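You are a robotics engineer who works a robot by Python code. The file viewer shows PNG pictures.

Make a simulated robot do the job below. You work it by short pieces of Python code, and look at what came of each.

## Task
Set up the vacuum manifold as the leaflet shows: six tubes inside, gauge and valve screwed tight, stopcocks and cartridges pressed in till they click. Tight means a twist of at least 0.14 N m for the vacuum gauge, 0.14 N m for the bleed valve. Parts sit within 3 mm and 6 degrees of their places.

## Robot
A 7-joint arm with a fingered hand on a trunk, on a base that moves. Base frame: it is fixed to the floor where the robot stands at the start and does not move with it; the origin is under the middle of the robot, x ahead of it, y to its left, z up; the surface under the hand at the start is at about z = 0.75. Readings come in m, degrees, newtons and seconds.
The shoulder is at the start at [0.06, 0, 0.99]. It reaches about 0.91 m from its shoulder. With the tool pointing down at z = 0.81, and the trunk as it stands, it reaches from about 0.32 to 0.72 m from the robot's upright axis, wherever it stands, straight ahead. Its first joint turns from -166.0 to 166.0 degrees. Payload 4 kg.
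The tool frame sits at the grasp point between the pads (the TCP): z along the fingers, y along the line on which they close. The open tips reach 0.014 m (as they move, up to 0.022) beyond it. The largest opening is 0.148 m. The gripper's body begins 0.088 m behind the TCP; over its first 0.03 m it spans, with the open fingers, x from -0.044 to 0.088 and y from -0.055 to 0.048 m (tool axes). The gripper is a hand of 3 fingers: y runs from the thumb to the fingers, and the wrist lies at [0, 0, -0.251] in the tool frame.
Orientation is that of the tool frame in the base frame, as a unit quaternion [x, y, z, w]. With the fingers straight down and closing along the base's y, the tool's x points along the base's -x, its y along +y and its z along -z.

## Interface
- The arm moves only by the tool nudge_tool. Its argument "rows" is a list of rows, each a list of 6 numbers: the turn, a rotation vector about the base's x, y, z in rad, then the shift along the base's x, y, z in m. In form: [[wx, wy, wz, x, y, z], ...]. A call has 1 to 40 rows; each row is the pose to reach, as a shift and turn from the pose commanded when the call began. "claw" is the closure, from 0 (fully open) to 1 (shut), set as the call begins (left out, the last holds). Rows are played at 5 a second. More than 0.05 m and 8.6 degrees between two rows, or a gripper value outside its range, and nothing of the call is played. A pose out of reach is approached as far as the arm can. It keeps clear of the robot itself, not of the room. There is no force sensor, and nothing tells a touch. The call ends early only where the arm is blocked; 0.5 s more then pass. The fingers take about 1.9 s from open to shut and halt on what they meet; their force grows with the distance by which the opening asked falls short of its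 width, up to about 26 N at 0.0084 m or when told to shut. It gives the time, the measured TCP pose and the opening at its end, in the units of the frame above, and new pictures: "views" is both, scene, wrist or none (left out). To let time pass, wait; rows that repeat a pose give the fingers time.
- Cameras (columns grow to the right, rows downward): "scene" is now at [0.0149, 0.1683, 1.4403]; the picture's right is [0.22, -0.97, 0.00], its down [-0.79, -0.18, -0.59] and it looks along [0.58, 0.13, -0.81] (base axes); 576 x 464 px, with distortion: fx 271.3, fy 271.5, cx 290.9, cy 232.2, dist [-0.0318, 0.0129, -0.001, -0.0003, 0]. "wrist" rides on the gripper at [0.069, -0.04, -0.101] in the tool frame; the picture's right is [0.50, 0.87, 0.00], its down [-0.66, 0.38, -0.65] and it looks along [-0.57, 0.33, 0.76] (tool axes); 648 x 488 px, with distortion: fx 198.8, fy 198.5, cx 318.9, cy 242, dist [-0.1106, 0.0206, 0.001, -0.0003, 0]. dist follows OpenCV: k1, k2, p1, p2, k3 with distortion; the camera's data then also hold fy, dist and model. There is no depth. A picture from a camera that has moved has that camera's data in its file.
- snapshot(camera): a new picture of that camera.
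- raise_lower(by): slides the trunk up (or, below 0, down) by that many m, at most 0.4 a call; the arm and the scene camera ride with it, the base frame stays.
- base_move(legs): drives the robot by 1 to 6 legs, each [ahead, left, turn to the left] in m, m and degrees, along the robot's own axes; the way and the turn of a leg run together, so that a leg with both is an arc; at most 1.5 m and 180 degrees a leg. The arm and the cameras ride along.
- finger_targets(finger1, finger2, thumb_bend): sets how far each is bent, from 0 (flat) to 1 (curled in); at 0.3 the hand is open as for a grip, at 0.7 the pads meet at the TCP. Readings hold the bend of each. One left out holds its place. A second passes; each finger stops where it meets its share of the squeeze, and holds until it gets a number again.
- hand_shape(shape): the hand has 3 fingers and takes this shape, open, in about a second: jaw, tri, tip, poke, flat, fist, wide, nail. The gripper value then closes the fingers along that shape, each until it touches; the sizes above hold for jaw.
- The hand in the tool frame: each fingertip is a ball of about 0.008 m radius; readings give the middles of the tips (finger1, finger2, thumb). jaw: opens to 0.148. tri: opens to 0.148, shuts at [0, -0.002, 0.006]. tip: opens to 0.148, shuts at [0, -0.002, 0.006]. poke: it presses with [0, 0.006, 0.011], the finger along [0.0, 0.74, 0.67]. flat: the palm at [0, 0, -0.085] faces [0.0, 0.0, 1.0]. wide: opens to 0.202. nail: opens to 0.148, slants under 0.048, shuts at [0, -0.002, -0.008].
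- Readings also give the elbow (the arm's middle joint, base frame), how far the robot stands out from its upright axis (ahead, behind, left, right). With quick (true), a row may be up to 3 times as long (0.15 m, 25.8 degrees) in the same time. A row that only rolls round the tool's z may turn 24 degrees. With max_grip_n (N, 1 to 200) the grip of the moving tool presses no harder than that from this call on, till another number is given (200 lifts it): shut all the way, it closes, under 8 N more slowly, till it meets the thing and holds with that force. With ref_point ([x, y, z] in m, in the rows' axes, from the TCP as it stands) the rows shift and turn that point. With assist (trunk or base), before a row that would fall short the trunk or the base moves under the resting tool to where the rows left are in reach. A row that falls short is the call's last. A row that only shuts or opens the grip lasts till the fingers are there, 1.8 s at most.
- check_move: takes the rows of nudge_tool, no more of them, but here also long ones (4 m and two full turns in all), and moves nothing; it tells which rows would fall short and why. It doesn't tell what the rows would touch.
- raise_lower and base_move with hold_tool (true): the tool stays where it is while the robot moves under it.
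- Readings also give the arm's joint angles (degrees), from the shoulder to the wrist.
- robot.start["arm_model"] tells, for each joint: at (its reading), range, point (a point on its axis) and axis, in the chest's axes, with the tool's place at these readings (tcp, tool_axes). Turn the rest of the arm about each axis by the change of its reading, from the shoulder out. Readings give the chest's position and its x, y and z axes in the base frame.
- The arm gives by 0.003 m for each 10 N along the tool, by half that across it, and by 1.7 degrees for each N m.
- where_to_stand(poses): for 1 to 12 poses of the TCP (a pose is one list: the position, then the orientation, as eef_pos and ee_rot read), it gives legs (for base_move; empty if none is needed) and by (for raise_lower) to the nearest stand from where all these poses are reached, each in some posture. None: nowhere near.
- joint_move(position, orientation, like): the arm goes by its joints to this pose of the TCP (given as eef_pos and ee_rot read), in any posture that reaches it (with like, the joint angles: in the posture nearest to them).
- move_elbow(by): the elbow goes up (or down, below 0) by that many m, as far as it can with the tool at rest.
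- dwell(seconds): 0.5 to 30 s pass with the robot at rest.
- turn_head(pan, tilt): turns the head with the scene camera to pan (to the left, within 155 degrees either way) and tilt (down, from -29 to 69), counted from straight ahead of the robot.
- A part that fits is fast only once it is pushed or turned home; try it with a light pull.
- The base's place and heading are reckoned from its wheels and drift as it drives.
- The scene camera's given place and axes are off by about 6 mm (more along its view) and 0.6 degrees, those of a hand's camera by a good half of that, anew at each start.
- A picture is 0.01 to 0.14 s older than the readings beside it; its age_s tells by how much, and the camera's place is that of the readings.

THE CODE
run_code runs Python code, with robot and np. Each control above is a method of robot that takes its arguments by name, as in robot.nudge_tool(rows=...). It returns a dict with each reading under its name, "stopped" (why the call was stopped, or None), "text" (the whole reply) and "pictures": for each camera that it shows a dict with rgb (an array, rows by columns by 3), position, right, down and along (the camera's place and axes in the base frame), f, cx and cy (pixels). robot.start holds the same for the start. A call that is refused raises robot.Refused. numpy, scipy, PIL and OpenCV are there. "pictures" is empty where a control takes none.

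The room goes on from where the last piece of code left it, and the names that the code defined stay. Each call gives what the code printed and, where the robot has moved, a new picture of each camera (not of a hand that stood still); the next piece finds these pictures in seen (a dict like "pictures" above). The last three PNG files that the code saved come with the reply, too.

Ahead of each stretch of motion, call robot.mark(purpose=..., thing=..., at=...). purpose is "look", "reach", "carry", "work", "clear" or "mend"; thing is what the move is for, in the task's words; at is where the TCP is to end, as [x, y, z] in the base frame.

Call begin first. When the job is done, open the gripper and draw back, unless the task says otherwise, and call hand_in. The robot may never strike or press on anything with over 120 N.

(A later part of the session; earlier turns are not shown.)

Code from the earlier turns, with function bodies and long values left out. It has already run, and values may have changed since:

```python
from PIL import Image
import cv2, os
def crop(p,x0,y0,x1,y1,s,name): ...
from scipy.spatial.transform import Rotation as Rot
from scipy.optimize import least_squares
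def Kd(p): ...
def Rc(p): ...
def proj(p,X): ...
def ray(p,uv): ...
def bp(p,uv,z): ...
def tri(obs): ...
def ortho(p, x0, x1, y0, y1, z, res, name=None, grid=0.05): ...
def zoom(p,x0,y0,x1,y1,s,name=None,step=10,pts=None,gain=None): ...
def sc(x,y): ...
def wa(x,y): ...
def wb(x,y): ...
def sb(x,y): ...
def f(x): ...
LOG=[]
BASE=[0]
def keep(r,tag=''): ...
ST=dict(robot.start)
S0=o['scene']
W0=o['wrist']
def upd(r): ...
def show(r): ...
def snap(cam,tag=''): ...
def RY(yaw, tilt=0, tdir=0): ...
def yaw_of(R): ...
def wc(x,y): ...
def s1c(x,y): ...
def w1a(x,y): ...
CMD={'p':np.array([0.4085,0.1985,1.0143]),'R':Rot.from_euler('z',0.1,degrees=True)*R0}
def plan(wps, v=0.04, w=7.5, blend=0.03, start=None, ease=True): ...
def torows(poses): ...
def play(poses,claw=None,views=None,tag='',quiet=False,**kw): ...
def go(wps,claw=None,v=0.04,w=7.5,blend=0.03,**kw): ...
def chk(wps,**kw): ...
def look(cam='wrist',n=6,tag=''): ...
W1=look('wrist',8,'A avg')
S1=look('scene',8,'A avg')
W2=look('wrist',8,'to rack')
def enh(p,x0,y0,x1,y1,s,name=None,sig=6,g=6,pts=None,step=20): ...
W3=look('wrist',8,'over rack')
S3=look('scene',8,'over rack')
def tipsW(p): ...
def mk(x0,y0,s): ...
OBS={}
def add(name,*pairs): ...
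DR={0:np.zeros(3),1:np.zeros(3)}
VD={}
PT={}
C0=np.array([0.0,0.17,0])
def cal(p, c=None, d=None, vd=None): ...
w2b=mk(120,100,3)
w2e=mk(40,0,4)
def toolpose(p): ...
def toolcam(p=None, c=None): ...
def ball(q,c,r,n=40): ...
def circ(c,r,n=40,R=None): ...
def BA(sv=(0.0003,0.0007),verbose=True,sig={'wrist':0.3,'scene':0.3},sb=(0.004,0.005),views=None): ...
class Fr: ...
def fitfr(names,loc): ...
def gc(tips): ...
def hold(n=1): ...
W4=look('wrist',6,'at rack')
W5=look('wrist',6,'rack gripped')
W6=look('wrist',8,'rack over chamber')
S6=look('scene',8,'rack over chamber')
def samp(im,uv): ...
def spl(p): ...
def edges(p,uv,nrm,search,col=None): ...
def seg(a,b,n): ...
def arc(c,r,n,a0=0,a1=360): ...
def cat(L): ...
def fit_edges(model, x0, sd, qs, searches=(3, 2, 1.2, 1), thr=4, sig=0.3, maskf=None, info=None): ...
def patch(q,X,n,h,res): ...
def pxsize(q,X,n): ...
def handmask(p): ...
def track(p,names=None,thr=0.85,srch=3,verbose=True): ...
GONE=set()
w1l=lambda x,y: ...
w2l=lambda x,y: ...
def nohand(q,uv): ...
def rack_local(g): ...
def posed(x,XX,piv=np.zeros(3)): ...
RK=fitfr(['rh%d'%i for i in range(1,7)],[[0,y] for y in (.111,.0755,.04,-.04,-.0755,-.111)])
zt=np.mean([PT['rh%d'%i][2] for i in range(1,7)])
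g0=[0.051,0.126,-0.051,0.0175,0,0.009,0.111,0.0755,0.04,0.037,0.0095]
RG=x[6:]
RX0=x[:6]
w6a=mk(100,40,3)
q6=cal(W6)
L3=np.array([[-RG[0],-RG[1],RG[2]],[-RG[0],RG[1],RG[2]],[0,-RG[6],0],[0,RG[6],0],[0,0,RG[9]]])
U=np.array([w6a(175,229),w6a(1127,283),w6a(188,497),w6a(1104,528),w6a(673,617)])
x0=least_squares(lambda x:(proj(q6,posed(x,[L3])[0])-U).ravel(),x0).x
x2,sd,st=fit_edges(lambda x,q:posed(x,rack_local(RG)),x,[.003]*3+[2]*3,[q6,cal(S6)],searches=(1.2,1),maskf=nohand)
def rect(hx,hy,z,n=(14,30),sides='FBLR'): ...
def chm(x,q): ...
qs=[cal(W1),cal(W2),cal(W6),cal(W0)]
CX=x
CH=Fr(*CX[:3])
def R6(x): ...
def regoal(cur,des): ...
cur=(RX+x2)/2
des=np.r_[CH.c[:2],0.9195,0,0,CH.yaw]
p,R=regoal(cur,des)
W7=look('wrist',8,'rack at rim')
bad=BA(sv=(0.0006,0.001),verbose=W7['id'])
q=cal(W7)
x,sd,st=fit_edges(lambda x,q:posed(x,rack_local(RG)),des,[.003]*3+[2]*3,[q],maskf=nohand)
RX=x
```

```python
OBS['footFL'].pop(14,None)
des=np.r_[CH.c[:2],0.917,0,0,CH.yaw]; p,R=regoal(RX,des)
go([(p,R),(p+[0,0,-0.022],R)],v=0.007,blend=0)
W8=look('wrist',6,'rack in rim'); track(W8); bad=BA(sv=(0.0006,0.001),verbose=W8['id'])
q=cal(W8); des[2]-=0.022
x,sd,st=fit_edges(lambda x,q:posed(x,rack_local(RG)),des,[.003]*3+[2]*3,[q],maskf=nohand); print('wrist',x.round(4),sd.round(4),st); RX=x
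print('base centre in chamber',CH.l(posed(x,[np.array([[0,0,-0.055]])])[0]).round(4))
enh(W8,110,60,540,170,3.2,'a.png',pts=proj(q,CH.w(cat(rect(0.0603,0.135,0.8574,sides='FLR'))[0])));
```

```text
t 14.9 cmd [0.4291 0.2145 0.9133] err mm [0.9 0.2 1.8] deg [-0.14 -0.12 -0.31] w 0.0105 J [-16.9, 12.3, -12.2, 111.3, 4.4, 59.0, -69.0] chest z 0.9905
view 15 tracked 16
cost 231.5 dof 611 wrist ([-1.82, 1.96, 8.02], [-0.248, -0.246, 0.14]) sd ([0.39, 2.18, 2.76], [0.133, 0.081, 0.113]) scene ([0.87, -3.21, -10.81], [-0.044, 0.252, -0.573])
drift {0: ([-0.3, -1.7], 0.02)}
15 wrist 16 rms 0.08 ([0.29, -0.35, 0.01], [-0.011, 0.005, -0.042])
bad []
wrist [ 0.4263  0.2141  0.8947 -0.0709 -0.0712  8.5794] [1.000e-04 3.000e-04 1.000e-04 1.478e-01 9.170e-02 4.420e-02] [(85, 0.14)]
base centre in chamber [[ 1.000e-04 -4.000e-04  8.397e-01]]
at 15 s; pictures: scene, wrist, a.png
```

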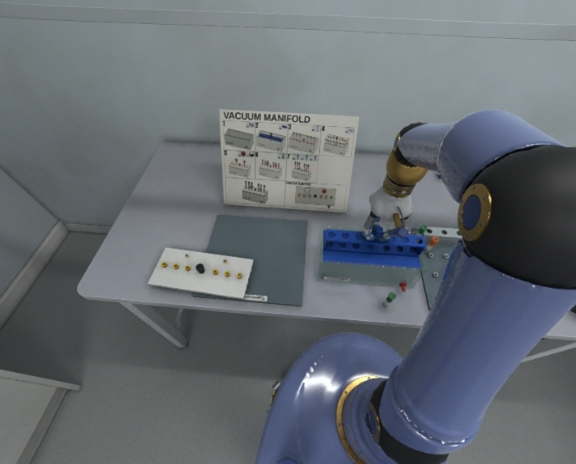

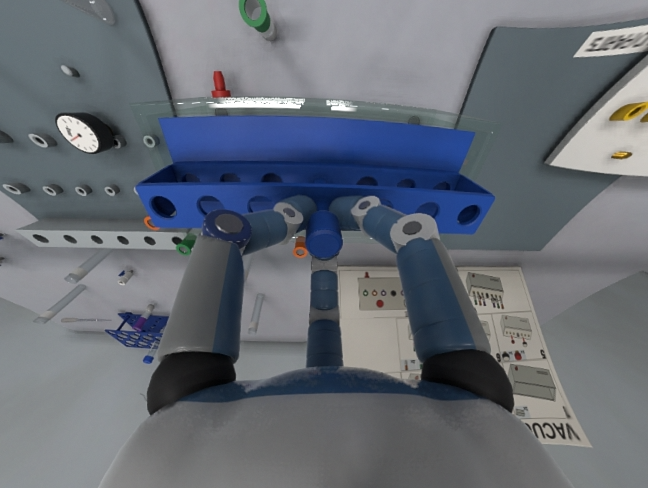

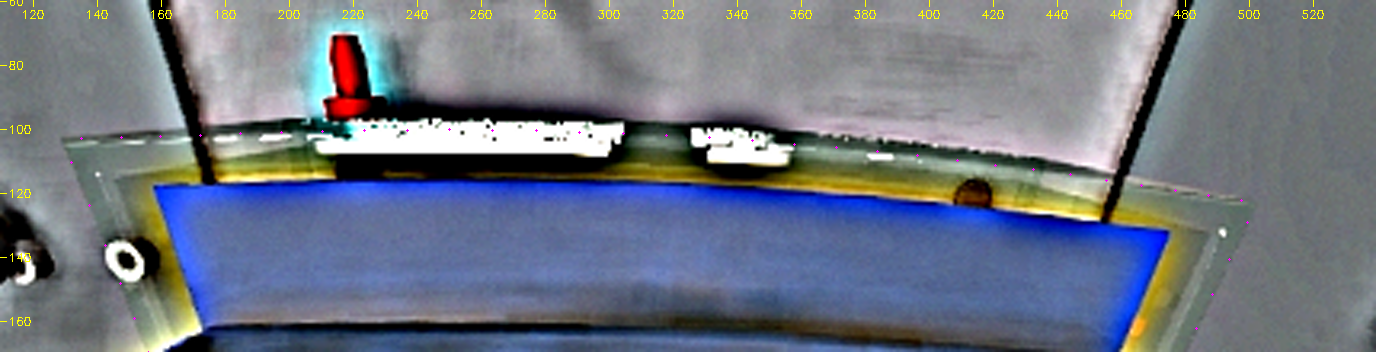

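```python
def hub(p,uv,az,off=0.0105):
    q=toolcam(p); d=np.array([np.cos(np.radians(az)),np.sin(np.radians(az)),0]); n=np.array([-d[1],d[0],0]); 
    if n@q['position']<0: n=-n
    v=ray(q,uv)[0]; X=q['position']+v*(off-n@q['position'])/(n@v); return np.array([X@d,X[2]]).round(4)
w4a=mk(100,60,3)
for nm,p,th,f1 in [('open',W2,[w2b(136,344),w2b(177,197)],[w2b(1103,345),w2b(1044,197)]),('half',W4,[w4a(257,467),w4a(457,410)],[w4a(1076,469),w4a(917,380)]),('shut',W5,[w4a(387,491),w4a(566,455)],[w4a(938,501),w4a(793,434)])]:
    T=np.array(p['tips']); print(nm,'thumb knuckle,distal',[hub(p,u,-90) for u in th],'tip',-T[2,1],T[2,2],'| f1',[hub(p,u,30) for u in f1],'tip',np.hypot(*T[0,:2]).round(4),T[0,2])
print('knuckle size',hub(W5,w4a(874,520),30),hub(W5,w4a(1012,480),30),hub(W5,w4a(945,460),30),'distal',hub(W5,w4a(755,455),30),hub(W5,w4a(838,420),30),hub(W5,w4a(810,408),30))
q=cal(W5); tp,tR=toolpose(W5)
xx,sd,st=fit_edges(lambda x,q:posed(x,rack_local(RG)),RX0+[0,0,0,0,0,-3],[.003]*3+[2]*3,[q],maskf=nohand); print(xx.round(4),st)
for p,x_ in((W5,xx),(W8,RX)):
    tp,tR=toolpose(p); tp=tp+VD.get(p['id'],np.zeros(6))[:3]; print('neck in tool',tR.inv().apply(posed(x_,[np.array([[0,0,0.012],[0,0,0.039]])])[0]-tp).round(4),gc(p['tips']))
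```

```text
open thumb knuckle,distal [array([ 0.0649, -0.0463]), array([ 0.0761, -0.0172])] tip 0.0828 0.0059 | f1 [array([ 0.0652, -0.0471]), array([ 0.0757, -0.0173])] tip 0.0813 0.006
half thumb knuckle,distal [array([ 0.0598, -0.0433]), array([ 0.0436, -0.0159])] tip 0.0361 0.0066 | f1 [array([ 0.0581, -0.0428]), array([ 0.0498, -0.0121])] tip 0.0361 0.0067
shut thumb knuckle,distal [array([ 0.0463, -0.0388]), array([ 0.0256, -0.0148])] tip 0.0142 0.0046 | f1 [array([ 0.0432, -0.039 ]), array([ 0.0291, -0.0112])] tip 0.0119 0.0062
knuckle size [ 0.0353 -0.0378] [ 0.0517 -0.0405] [ 0.0466 -0.0324] distal [ 0.0222 -0.0122] [ 0.0365 -0.0131] [ 0.0332 -0.0061]
[ 0.4658  0.5444  0.8087 -0.095  -1.4796  5.9175] [(80, 0.16)]
neck in tool [[ 0.0019 -0.0028  0.0076]
 [ 0.0025 -0.0031 -0.0194]] (array([ 0.00197214, -0.00242924]), np.float64(0.012007408437302093))
neck in tool [[ 0.0024 -0.002   0.0076]
 [ 0.0036 -0.0019 -0.0194]] (array([ 0.00228296, -0.00134295]), np.float64(0.011172392847434182))
at 15 s; pictures: none, as the robot has not moved
```

```python
des=np.r_[CH.c[:2],RX[2]-0.01,0,0,CH.yaw]; p,R=regoal(RX,des)
go([(p,R,0.02),(p+[0,0,-0.06],R,0.02),(p+[0,0,-0.072],R,0.005)],v=0.02,blend=0)
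print(ST['fingertips'])
W9=look('wrist',6,'rack down'); track(W9); bad=BA(sv=(0.0006,0.001),verbose=W9['id'])
q=cal(W9); des[2]-=0.072
x,sd,st=fit_edges(lambda x,q:posed(x,rack_local(RG)),des,[.003]*3+[2]*3,[q],maskf=nohand); print('want',des[2],'wrist',x.round(4),sd.round(4),st); RX=x
zoom(W9,100,90,540,330,3,'a.png',20,pts=proj(q,posed(x,rack_local(RG))[0]));
```

```text
t 16.8 cmd [0.429  0.2148 0.8313] err mm [0.6 1.5 0.9] deg [-0.26 -0.54 -0.27] w 0.0099 J [-18.4, 20.4, -14.1, 117.1, 8.6, 45.3, -72.7] chest z 0.9896
[[0.0096, 0.0071, 0.0057], [-0.0063, 0.0038, 0.0051], [0.0001, -0.0123, 0.0051]]
view 16 tracked 10
cost 234.6 dof 631 wrist ([-1.82, 1.9, 8.0], [-0.289, -0.247, 0.11]) sd ([0.39, 2.16, 2.75], [0.122, 0.08, 0.102]) scene ([1.05, -2.86, -10.74], [-0.01, 0.243, -0.603])
drift {0: ([-0.2, -1.7], 0.02)}
16 wrist 10 rms 0.07 ([-0.37, -0.1, -0.04], [-0.003, 0.005, -0.029])
bad []
want 0.8127254729047868 wrist [ 0.427   0.2149  0.8122 -0.2264  0.2686  8.3308] [1.000e-04 2.000e-04 1.000e-04 1.064e-01 9.900e-02 4.300e-02] [(83, 0.15)]
at 17 s; pictures: scene, wrist, a.png
```

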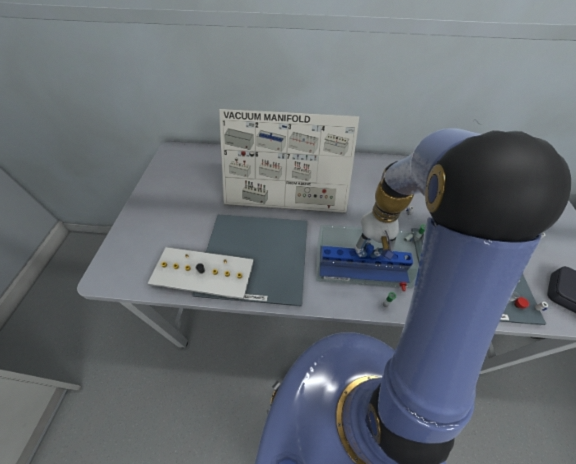

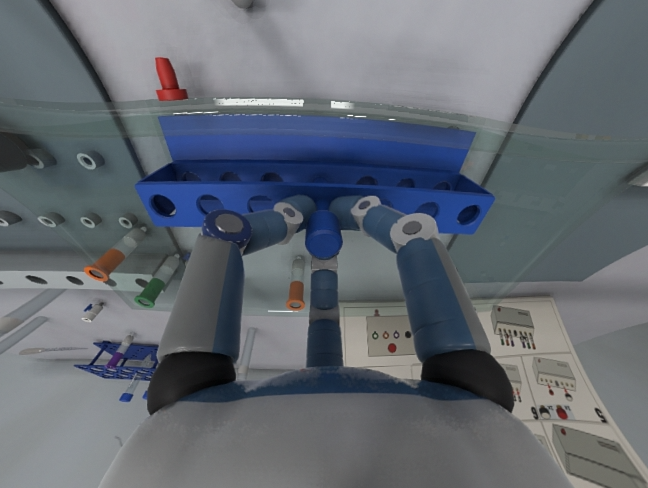

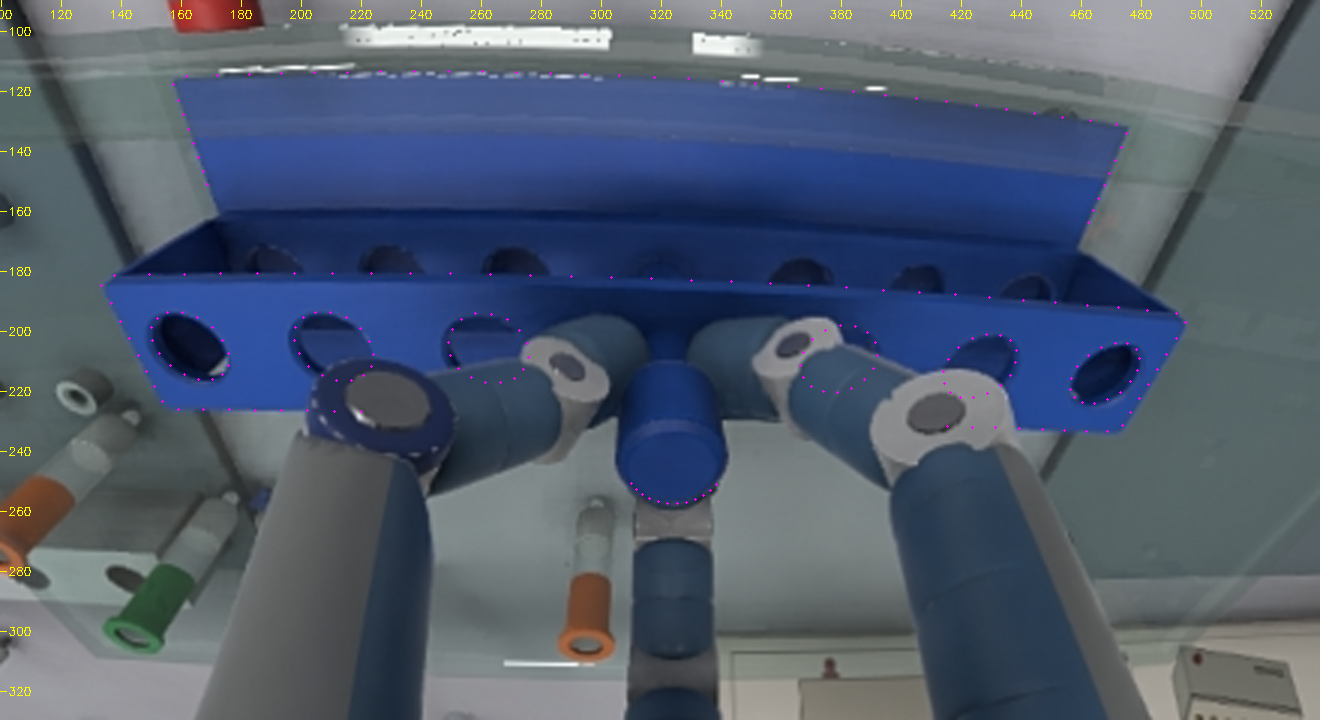

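```python
def claw(w): return float(np.clip(1-w/0.148,0,1))
robot.mark(purpose='clear',thing='tube rack',at=[0.43,0.21,0.91])
p0=CMD['p'].copy(); pc=np.r_[CH.c[:2]+[-0.0005,0],p0[2]]
rows=[(p0*0.5+pc*0.5+[0,0,0.001],CMD['R']),(pc+[0,0,0.003],RY(-14)),(pc+[0,0,0.006],RY(-8))]
r=play(rows,claw=claw(0.020)); print(r['fingertips'])
r=go([(pc+[0,0,0.02],RY(0),0.012),(pc+[0,0,0.05],RY(4),0.03),(np.array([0.47,0.19,0.93]),RY(8.4))],claw=claw(0.028),blend=0.015)
W10=look('wrist',8,'after rack'); S10=look('scene',8,'after rack')
GONE|={n for n in PT if n.startswith(('rh','rb','post'))}
track(W10); bad=BA(sv=(0.0006,0.001),verbose=W10['id'])
zoom(W10,60,0,580,330,2.6,'a.png',20);
```

```text
t 17.9 cmd [0.4257 0.2144 0.8373] err mm [-0.3  0.2  1.3] deg [ 0.01  0.11 -0.49] w 0.0211 J [-17.9, 17.9, -12.5, 119.4, 5.6, 43.3, -80.0] chest z 0.9909
[[0.0143, 0.0104, 0.0066], [-0.0103, 0.007, 0.0056], [0.0004, -0.0194, 0.005]]
t 20.3 cmd [0.47 0.19 0.93] err mm [ 0.1 -1.   0.2] deg [-0.01  0.11 -0.38] w 0.0296 J [-12.1, 15.7, -10.9, 103.2, 3.4, 61.6, -98.2] chest z 0.9909
view 17 tracked 25
cost 256.8 dof 681 wrist ([-1.94, 1.31, 7.95], [-0.221, -0.248, 0.164]) sd ([0.38, 2.1, 2.66], [0.107, 0.075, 0.097]) scene ([1.13, -3.12, -10.63], [-0.088, 0.248, -0.545])
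drift {0: ([-0.4, -1.3], 0.01)}
17 wrist 25 rms 0.19 ([0.74, -0.1, 0.54], [-0.009, -0.023, 0.049])
bad []
at 20 s; pictures: scene, wrist, a.png
```

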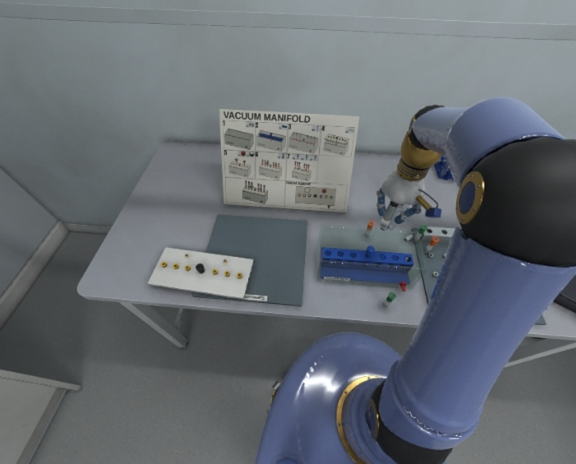

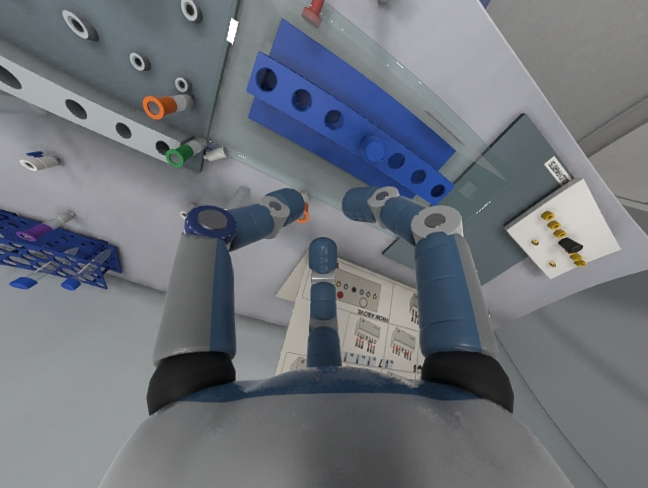

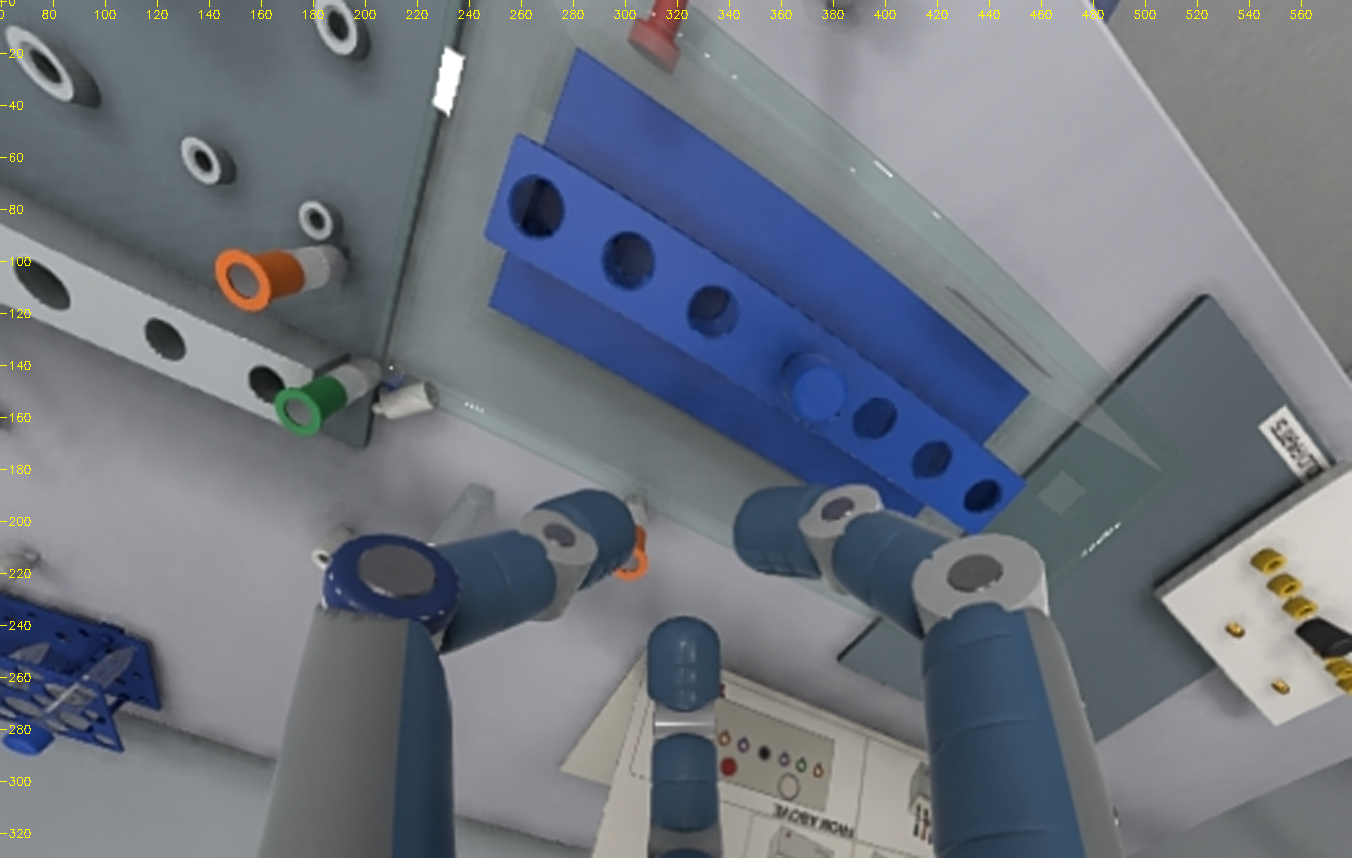

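```python
q=cal(W10)
x,sd,st=fit_edges(lambda x,q:posed(x,rack_local(RG)),RX,[.002]*3+[.3,.3,1],[q],maskf=nohand); print('rack',x.round(4),sd.round(4),st); RX=x
def montage(items,name,cols=4,size=300):
    ims=[]
    for p,X,half,pts in items:
        q=cal(p); uv=proj(q,X)[0]; ps=np.linalg.norm(proj(q,np.array(X)+q['right']*half)[0]-uv); ps2=np.linalg.norm(proj(q,np.array(X)+q['down']*half)[0]-uv)
        h=max(ps,ps2,6); s=size/(2*h); M=np.array([[s,0,size/2-s*uv[0]],[0,s,size/2-s*uv[1]]])
        im=cv2.warpAffine(p['rgb'],M,(size,size),flags=cv2.INTER_CUBIC)
        lo,hi=np.percentile(im,[0.3,99.7]); im=np.ascontiguousarray(np.clip((im.astype(float)-lo*0.8)/(hi-lo*0.8+1)*245,0,255).astype(np.uint8))
        if pts is not None:
            for u in proj(q,pts(q) if callable(pts) else pts): 
                w=M@[u[0],u[1],1]
                if np.abs(w).max()<5000: cv2.circle(im,(int(round(w[0])),int(round(w[1]))),1,(255,0,255),-1)
        cv2.putText(im,'%d (%.1f,%.1f) x%.2f'%(p['id'],uv[0],uv[1],s),(3,12),0,0.42,(255,255,0),1); ims.append(im)
    while len(ims)%cols: ims.append(np.zeros_like(ims[0]))
    Image.fromarray(np.vstack([np.hstack(ims[i:i+cols]) for i in range(0,len(ims),cols)])).save(name)
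X1,e=tri([(cal(W0),wa(995,883)),(cal(W1),w1a(112,845)),(cal(W2),w2e(145,600))]); print(X1,e)
ZT=X1[2]
TUB={'t1':X1[:2],'t2':bp(cal(W1),wc(652,960),ZT)[0,:2],'t3':bp(cal(W0),wa(1049,209),ZT)[0,:2],'t4':bp(cal(W0),wa(546,72),ZT)[0,:2],'t5':bp(cal(W1),wc(127,641),ZT)[0,:2],'t6':bp(cal(W0),wa(225,853),ZT)[0,:2]}
print(TUB)
def vis(X,views=None,n=4):
    out=[]
    for p in (views or LOG):
        if p['id'] not in VD: continue
        q=cal(p); Y=Rc(q)@(np.array(X)-q['position'])
        if Y[2]<0.03 or np.hypot(*Y[:2])/Y[2]>2.0: continue
        uv=proj(q,X); H,W=p['rgb'].shape[:2]
        if 10<uv[0,0]<W-10 and 10<uv[0,1]<H-10 and nohand(q,uv)[0]: out.append((np.linalg.norm(Y)/p['f'],p['id']))
    return [LOG[i] for _,i in sorted(out)[:n]]
it=[]
for k in('t1','t2','t3','t4','t5','t6'):
    V=vis([*TUB[k],ZT-0.01],n=4); V+=[V[-1]]*(4-len(V))
    for p in V: it.append((p,[*TUB[k],ZT-0.04],0.05,circ([*TUB[k],ZT],0.008,12)))
montage(it[:12],'a.png'); montage(it[12:],'b.png')
```

```text
rack [ 0.4245  0.2131  0.8104 -0.6591  0.9517  8.4621] [0.     0.0001 0.0001 0.0717 0.074  0.0288] [(156, 0.2)]
[0.59004867 0.13248266 0.83327718] [array([0.1, 0.8]), array([-0.8, -0. ]), array([ 1.4, -1. ])]
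{'t1': array([0.59004867, 0.13248266]), 't2': array([0.74010172, 0.14574838]), 't3': array([ 0.33131354, -0.00103409]), 't4': array([ 0.37338178, -0.14637557]), 't5': array([ 0.64066582, -0.13545589]), 't6': array([ 0.79973038, -0.28325161])}
at 20 s; pictures: a.png, b.png
```

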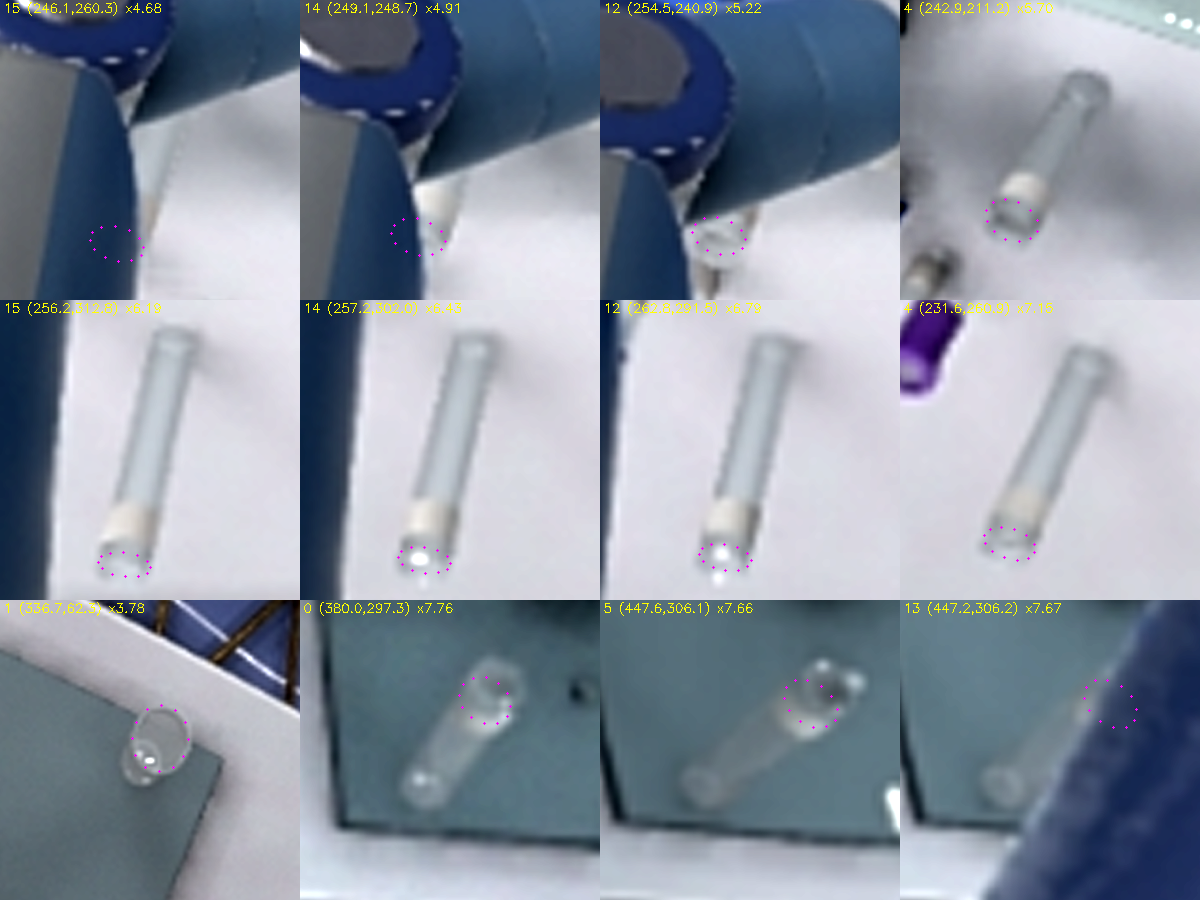

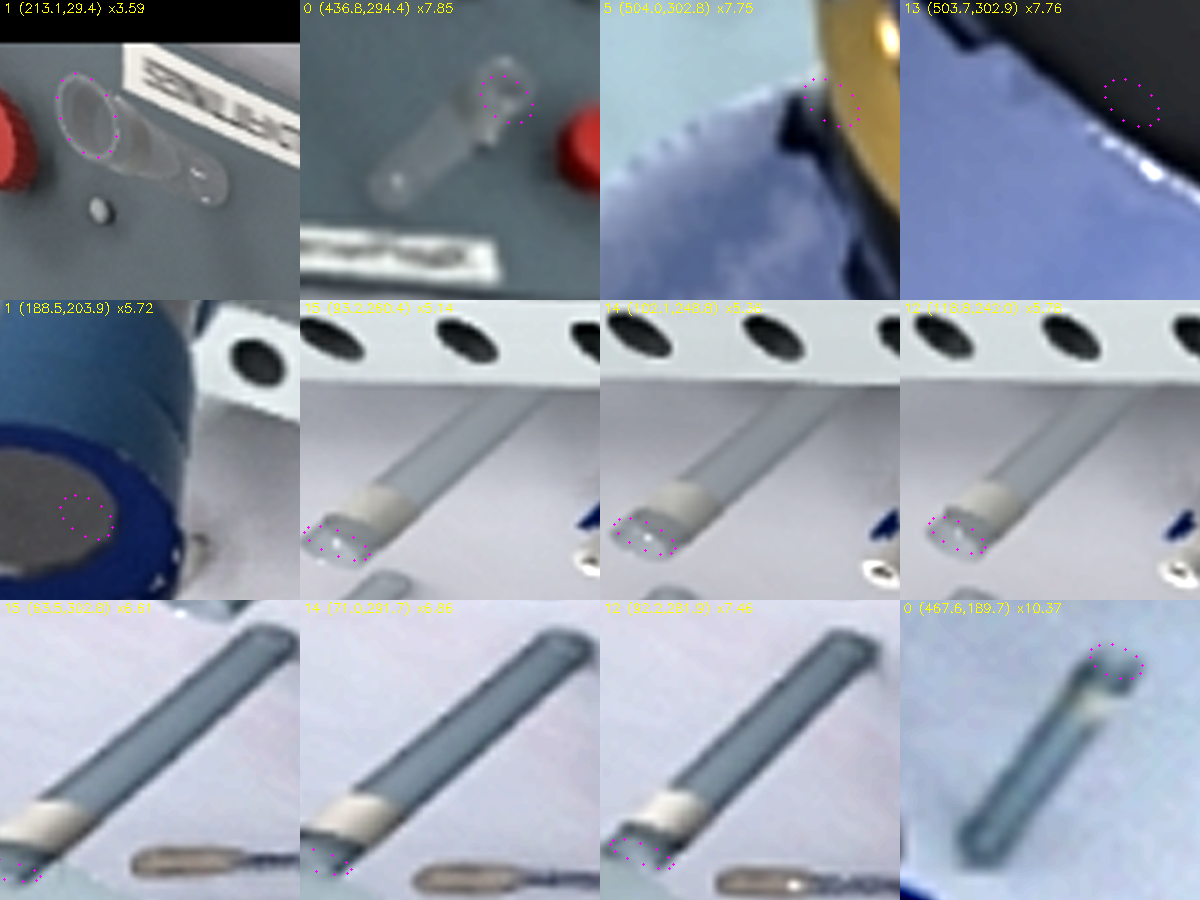

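```python
HY=[0.1105,0.0753,0.04,-0.04,-0.0753,-0.1105]
def holes(x,q): 
    F=Fr(*x[:3]); return tuple(F.w(X) for X in cat([arc([0,y,x[3]],x[4],20) for y in HY]))
x,sd,st=fit_edges(holes,[RX[0],RX[1],RX[5],RX[2],0.009],[.002,.002,1,.003,.0005],[cal(W10)],maskf=nohand); print('holes',x.round(4),sd.round(4),st); HX=x
def rim(x,q): 
    F=Fr(*x[:3]); return tuple(F.w(X) for X in cat(rect(0.0603,0.135,0.8574,sides='BR')+rect(0.0603,0.135,0.7502,sides='F')))
x,sd,st=fit_edges(rim,CX[:3],[.002,.002,.5],[cal(W10)],searches=(2,1.2,1),thr=1.5,maskf=nohand); print('rim',x.round(4),sd.round(4),st)
enh(W10,190,0,530,240,4,'a.png',pts=proj(cal(W10),np.r_[rim(x,0)[0],holes(HX,0)[0]]))
def sil(q,c,r,z0,z1,n,ax=None,r1=None):
    # the two outline lines of a cylinder through c (xy at z=c[2]) along ax
    ax=np.array([0,0,1.]) if ax is None else ax; c=np.array(c,float); v=q['position']-c; v=v-ax*(v@ax); d=np.linalg.norm(v); v/=d; t=np.cross(ax,v)
    r1=r if r1 is None else r1; L=[]
    if d<=max(r,r1)*1.05: d=max(r,r1)*1.05
    for s in(1,-1):
        o=lambda r:v*r*r/d+s*t*r*np.sqrt(1-(r/d)**2)
        L.append(seg(c+o(r)+ax*z0,c+o(r1)+ax*z1,n))
    return L
def far_arc(q,c,r,n,half=85,near=False):
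    v=np.array(c[:2])-q['position'][:2]; a=np.degrees(np.arctan2(v[1],v[0]))+(180 if near else 0); return arc(c,r,n,a-half,a+half)
def tube_m(x,q):
    c=[x[0],x[1],x[2]]; return cat(sil(q,c,x[3],-0.075,-0.002,14)+[far_arc(q,c,x[3],10)])
TV={'t1':[W0,W1,W2],'t2':[W0,W1,W3,W6,W7,W8,W4],'t3':[W0,S0,S1,S3],'t4':[W0,S0,S3],'t5':[W1,W6,W7,W8,S3],'t6':[W0,W6,W7,W8,S0,S3]}
for p in (S3,S10): track(p,srch=2.5,verbose=False)
bad=BA(sv=(0.0006,0.001),verbose=False)
for nm,i,e in bad: OBS[nm].pop(i,None)
TUB['t6']=np.array([0.788,-0.277]); TUB['t2']=np.array([0.736,0.146]);TUB['t4']=np.array([0.373,-0.143])
TX={}
for k in TV:
    x,sd,st=fit_edges(tube_m,[*TUB[k],0.837,0.008],[.004,.004,.003,.0004],[cal(p) for p in TV[k]],searches=(2.5,2,1.2,1),thr=3,maskf=nohand); print(k,x.round(4),sd.round(4),st); TX[k]=x
it=[(p,[*TX[k][:2],0.80],0.05,(lambda q,k=k:tube_m(TX[k],q)[0])) for k in TV for p in TV[k][:2]]
montage(it,'b.png')
```

```text
holes [0.4236 0.2125 8.3042 0.8103 0.0094] [0.0001 0.0001 0.0434 0.0002 0.    ] [(105, 0.26)]
rim [0.4254 0.2138 8.2841] [0.0001 0.0001 0.0413] [(48, 0.15)]
cost 273.6 dof 814 wrist ([-1.95, 1.29, 7.94], [-0.219, -0.245, 0.168]) sd ([0.38, 2.09, 2.66], [0.106, 0.074, 0.096]) scene ([1.09, -3.12, -10.53], [-0.085, 0.252, -0.54])
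drift {0: ([-0.5, -1.4], 0.01)}
bad [('matBR', 17, [-0.3, 1.3])]
t1 [0.592  0.133  0.8349 0.008 ] [0.0001 0.0001 0.0002 0.0001] [(35, 0.21), (35, 0.36), (19, 0.2)]
t2 [0.7403 0.1454 0.8359 0.0079] [0.0001 0.0001 0.0001 0.    ] [(37, 0.16), (38, 0.09), (35, 0.16), (37, 0.12), (35, 0.12), (36, 0.13), (37, 0.13)]
t3 [ 0.3329 -0.0015  0.8447  0.0076] [0.0001 0.0001 0.0004 0.0001] [(32, 0.25), (38, 0.14), (35, 0.36), (34, 0.34)]
t4 [ 0.374  -0.1423  0.8421  0.0076] [0.0001 0.0002 0.0004 0.0001] [(36, 0.21), (37, 0.27), (32, 0.36)]
t5 [ 0.6412 -0.1349  0.8359  0.0078] [0.0004 0.0005 0.0003 0.0001] [(0, None), (36, 0.12), (38, 0.12), (35, 0.13), (30, 0.09)]
t6 [ 0.7963 -0.2813  0.8364  0.0079] [0.0003 0.0003 0.0002 0.0001] [(0, None), (35, 0.02), (37, 0.02), (38, 0.07), (38, 0.13), (38, 0.12)]
at 20 s; pictures: a.png, b.png
```

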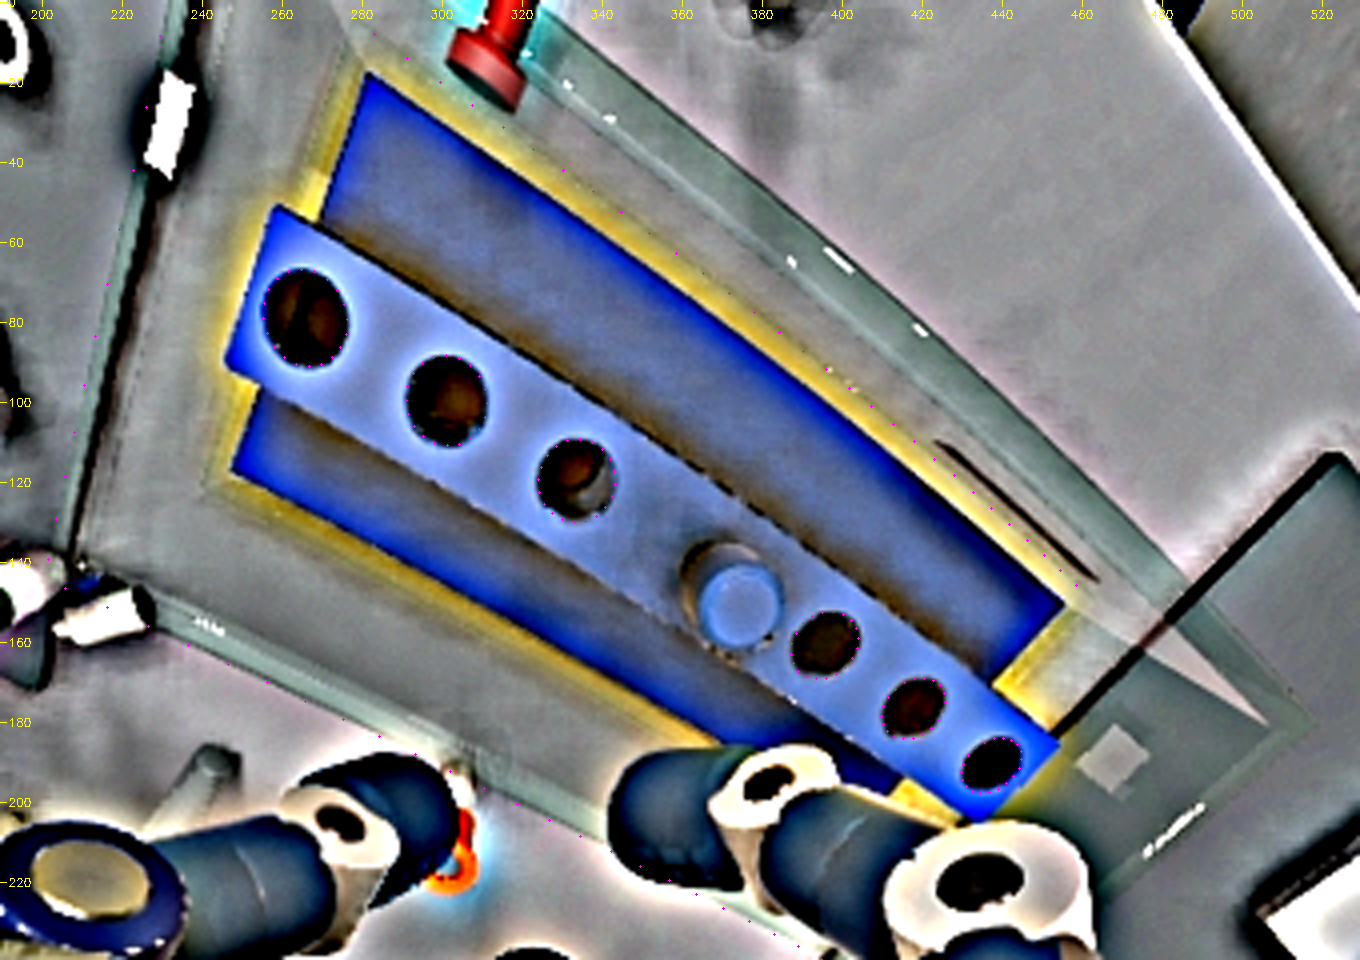

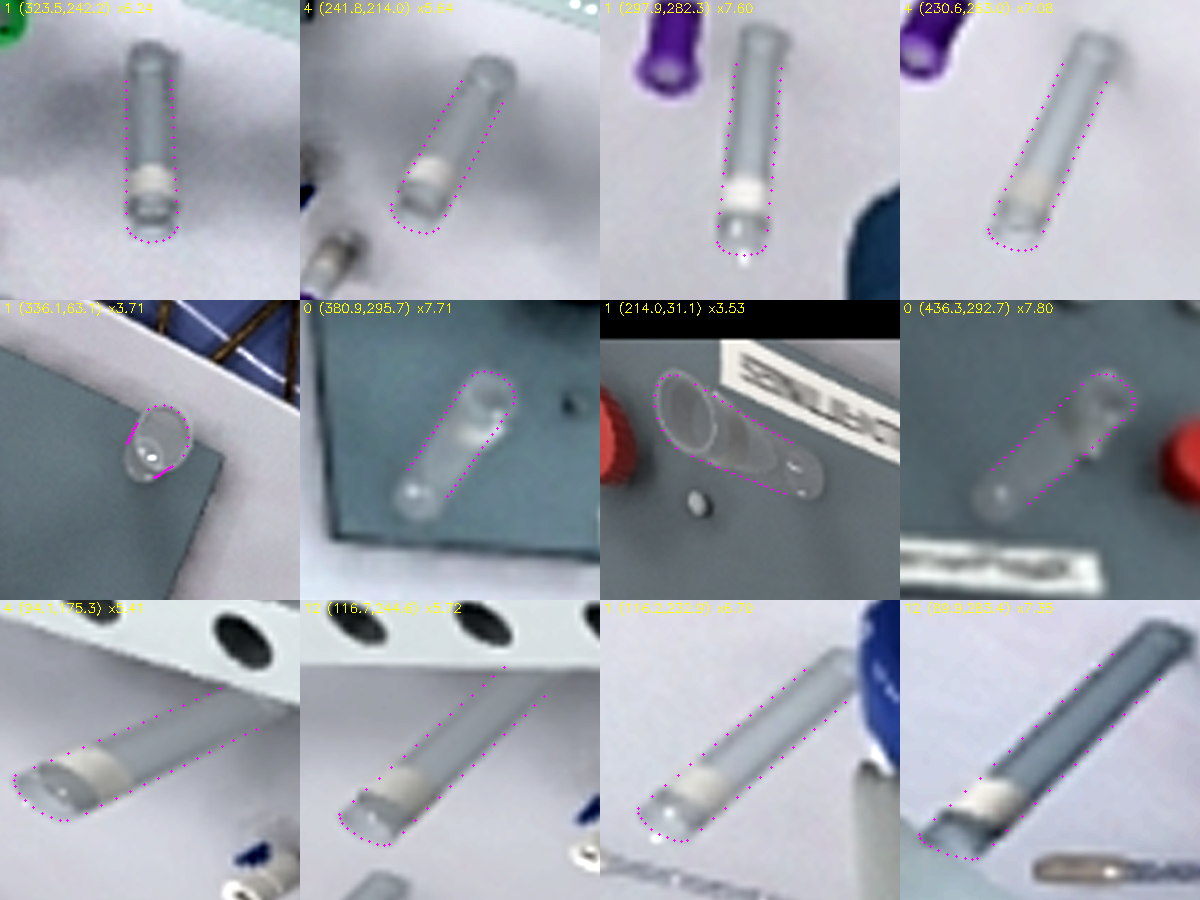

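```python
CMD['R']=Rot.from_euler('z',-0.3,degrees=True)*CMD['R']   # bookkeeping: readings were steadily 0.3 deg off
def locate(p,srch=3,verbose=True):
    if p['cam']=='wrist':
        tp,tR=toolpose(p); m=np.r_[(p['eef']-tp)*0.4,0,0,0]
    else: m=np.zeros(6)
    VD[p['id']]=m.copy(); got=track(p,srch=srch,verbose=False)
    if got:
        X=np.array([PT[n] for n in got]); U=np.array([OBS[n][p['id']] for n in got]); s=np.array([.0005]*3+[.001]*3)
        def f(z):
            e=(proj(cal(p,vd=m+z*s),X)-U).ravel()/0.3; return np.r_[np.sign(e)*np.sqrt(2*np.log1p(e*e/2)),z]
        r=least_squares(f,np.zeros(6),method='lm'); VD[p['id']]=m+r.x*s
        e=np.linalg.norm(proj(cal(p),X)-U,axis=1)
        for n,ee in zip(got,e):
            if ee>1.3: OBS[n].pop(p['id'])
        if verbose: print('view',p['id'],'pts',len(got),'med %.2f'%np.median(e),(VD[p['id']][:3]*1000).round(1),np.degrees(VD[p['id']][3:]).round(2))
    elif verbose: print('view',p['id'],'no points')
    return cal(p)
def truetool(p):
    # tool pose (world) from the calibrated camera
    q=cal(p); t=toolcam(p); R=Rc(q).T@Rc(t); return q['position']-R@t['position'],Rot.from_matrix(R)
def w2o(X,R=None):
    # world -> present odometry frame
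    d=DR.get(BASE[0],np.zeros(3)); Z=Rot.from_rotvec([0,0,-d[2]]); Y=Z.apply(np.array(X,float)-C0-[d[0],d[1],0])+C0
    return Y if R is None else (Y,Z*R)
def shift_to(p,Pw,Rw=None):
    # command that brings the true tool pose (as seen in p) to the world pose Pw,Rw
    tp,tR=truetool(p); cp,cR=p['cmd']; d=DR.get(BASE[0],np.zeros(3)); Z=Rot.from_rotvec([0,0,-d[2]])
    return cp+Z.apply(np.array(Pw)-tp),(cR if Rw is None else Z*Rw*tR.inv()*Z.inv()*cR)
def see(tag='',n=6):
    p=look('wrist',n,tag); locate(p); return p
k='t1'; X=TX[k]
robot.mark(purpose='reach',thing='tube',at=[X[0],X[1],X[2]-0.002])
r=go([([X[0]-0.01,X[1]+0.004,0.895],RY(8.4)),([X[0],X[1],X[2]+0.028],RY(8.4),0.02)],claw=claw(0.034))
print(r['fingertips'],gc(r['fingertips']))
Wa=see('over t1')
def fit_tube(p,X,sdz=0.0005):
    x,sd,st=fit_edges(tube_m,[X[0],X[1],X[2],0.0079],[.002,.002,sdz,.0002],[cal(p)],searches=(3,2,1.2,1),thr=3,maskf=lambda q,uv:np.ones(len(uv),bool))
    tp,tR=truetool(p); print('tube',x.round(4),'d',((x[:3]-X[:3])*1000).round(1),st,'in tool',(tR.inv().apply(x[:3]-tp)*1000).round(1)); return x
X[2]=0.836; x=fit_tube(Wa,X)
zoom(Wa,260,130,385,280,7,'a.png',20,pts=proj(cal(Wa),tube_m(x,cal(Wa))[0]));
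```

```text
t 22.1 cmd [0.592  0.133  0.8629] err mm [-1.5 -1.8 -0.8] deg [0.22 0.13 0.09] w 0.0349 J [-3.5, 39.9, -11.7, 77.5, 8.6, 63.4, -108.1] chest z 0.9911
[[0.0213, 0.0131, 0.0047], [-0.0215, 0.0121, 0.006], [-0.0004, -0.0246, 0.0061]] (array([0.00019077, 0.00015518]), np.float64(0.0247622301229252))
view 19 pts 2 med 0.18 [ 0.8 -0.6  0.6] [-0.02 -0.03  0.01]
tube [0.5928 0.1338 0.8359 0.0074] d [ 0.8  0.8 -0.1] [(37, 0.15)] in tool [-2.3  2.1 26.5]
at 22 s; pictures: scene, wrist, a.png
```

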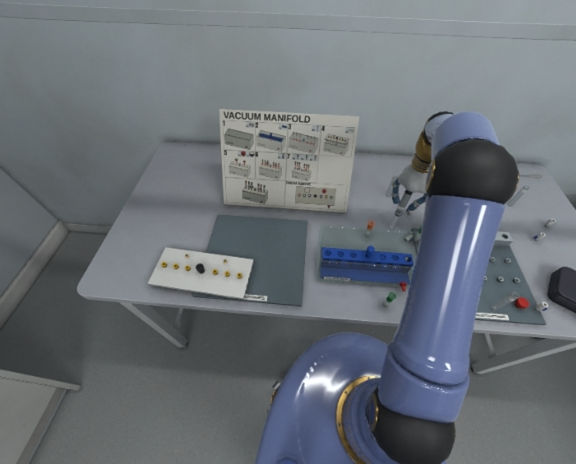

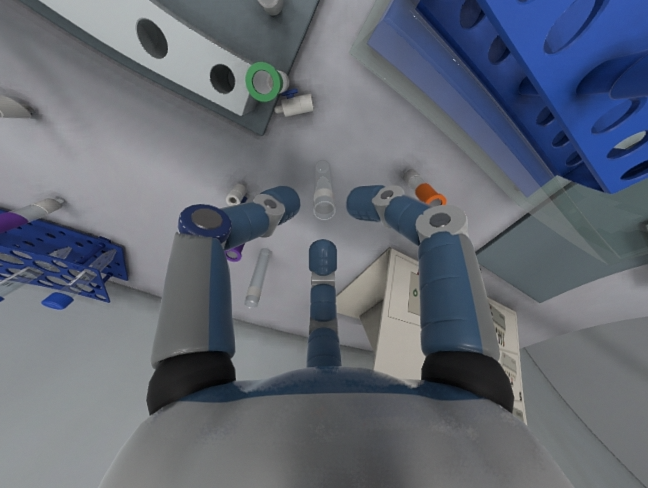

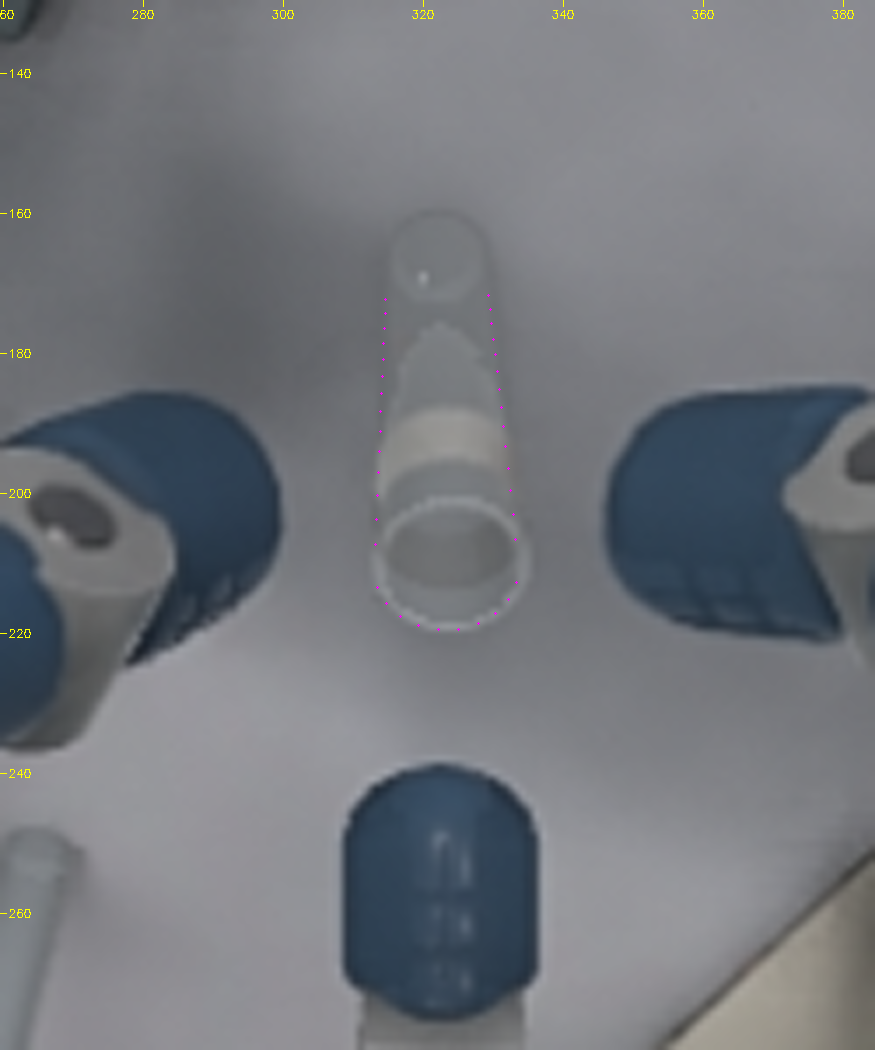

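```python
def sph_arc(q,c,r,ax,n,half=75):
    # outline of a ball, on the side away from ax
    c=np.array(c,float); v=c-q['position']; d=np.linalg.norm(v); v/=d; a=-(ax-v*(ax@v)); a/=np.linalg.norm(a); b=np.cross(v,a)
    t=np.radians(-half+2*half*(np.arange(n)+.5)/n); f=lambda t:c-v*r*r/d+r*np.sqrt(1-(r/d)**2)*(np.cos(t)[:,None]*a+np.sin(t)[:,None]*b)
    return f(t),f(t+0.01)
def tarc(c,r,n,ax,a0=0,a1=360):
    R=Rot.align_vectors([ax],[[0,0,1]])[0] if abs(ax[2])<1-1e-12 else Rot.identity()
    return tuple(R.apply(X)+c for X in arc([0,0,0],r,n,a0,a1))
def axis(tx,ty): 
    a=np.array([np.tan(np.radians(tx)),np.tan(np.radians(ty)),1.]); return a/np.linalg.norm(a)
def tube2(x,q,g,bottom=True,z1=-0.008,ring=True):
    c=np.array(x[:3]); ax=axis(x[3],x[4]); rb,ro,ri,L=g
    Ls=sil(q,c,rb,-L+rb+0.002,z1,16,ax)
    if ring: Ls+=[tarc(c,ro,24,ax),tarc(c,ri,24,ax)]
    if bottom: Ls.append(sph_arc(q,c-ax*(L-rb),rb,ax,12))
    return cat(Ls)
allok=lambda q,uv:np.ones(len(uv),bool)
q=cal(Wa)
xx,sd,st=fit_edges(lambda x,q:tube2(np.r_[x[:3],0,0],q,x[3:]),[0.5928,0.1345,0.836,0.0075,0.0084,0.007,0.09],[.002,.002,.002,.0005,.0005,.0005,.003],[q],searches=(1.5,1,0.8,0.8),thr=2); print(xx.round(4),sd.round(4),st)
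zoom(Wa,295,150,350,230,12,'a.png',20,pts=proj(q,tube2(np.r_[xx[:3],0,0],q,xx[3:])[0]),gain=True);
```

```text
[0.5925 0.134  0.8363 0.0071 0.0076 0.0076 0.094 ] [0.0007 0.0006 0.0015 0.0001 0.0001 0.0001 0.0012] [(82, 0.13)]
at 22 s; pictures: a.png
```

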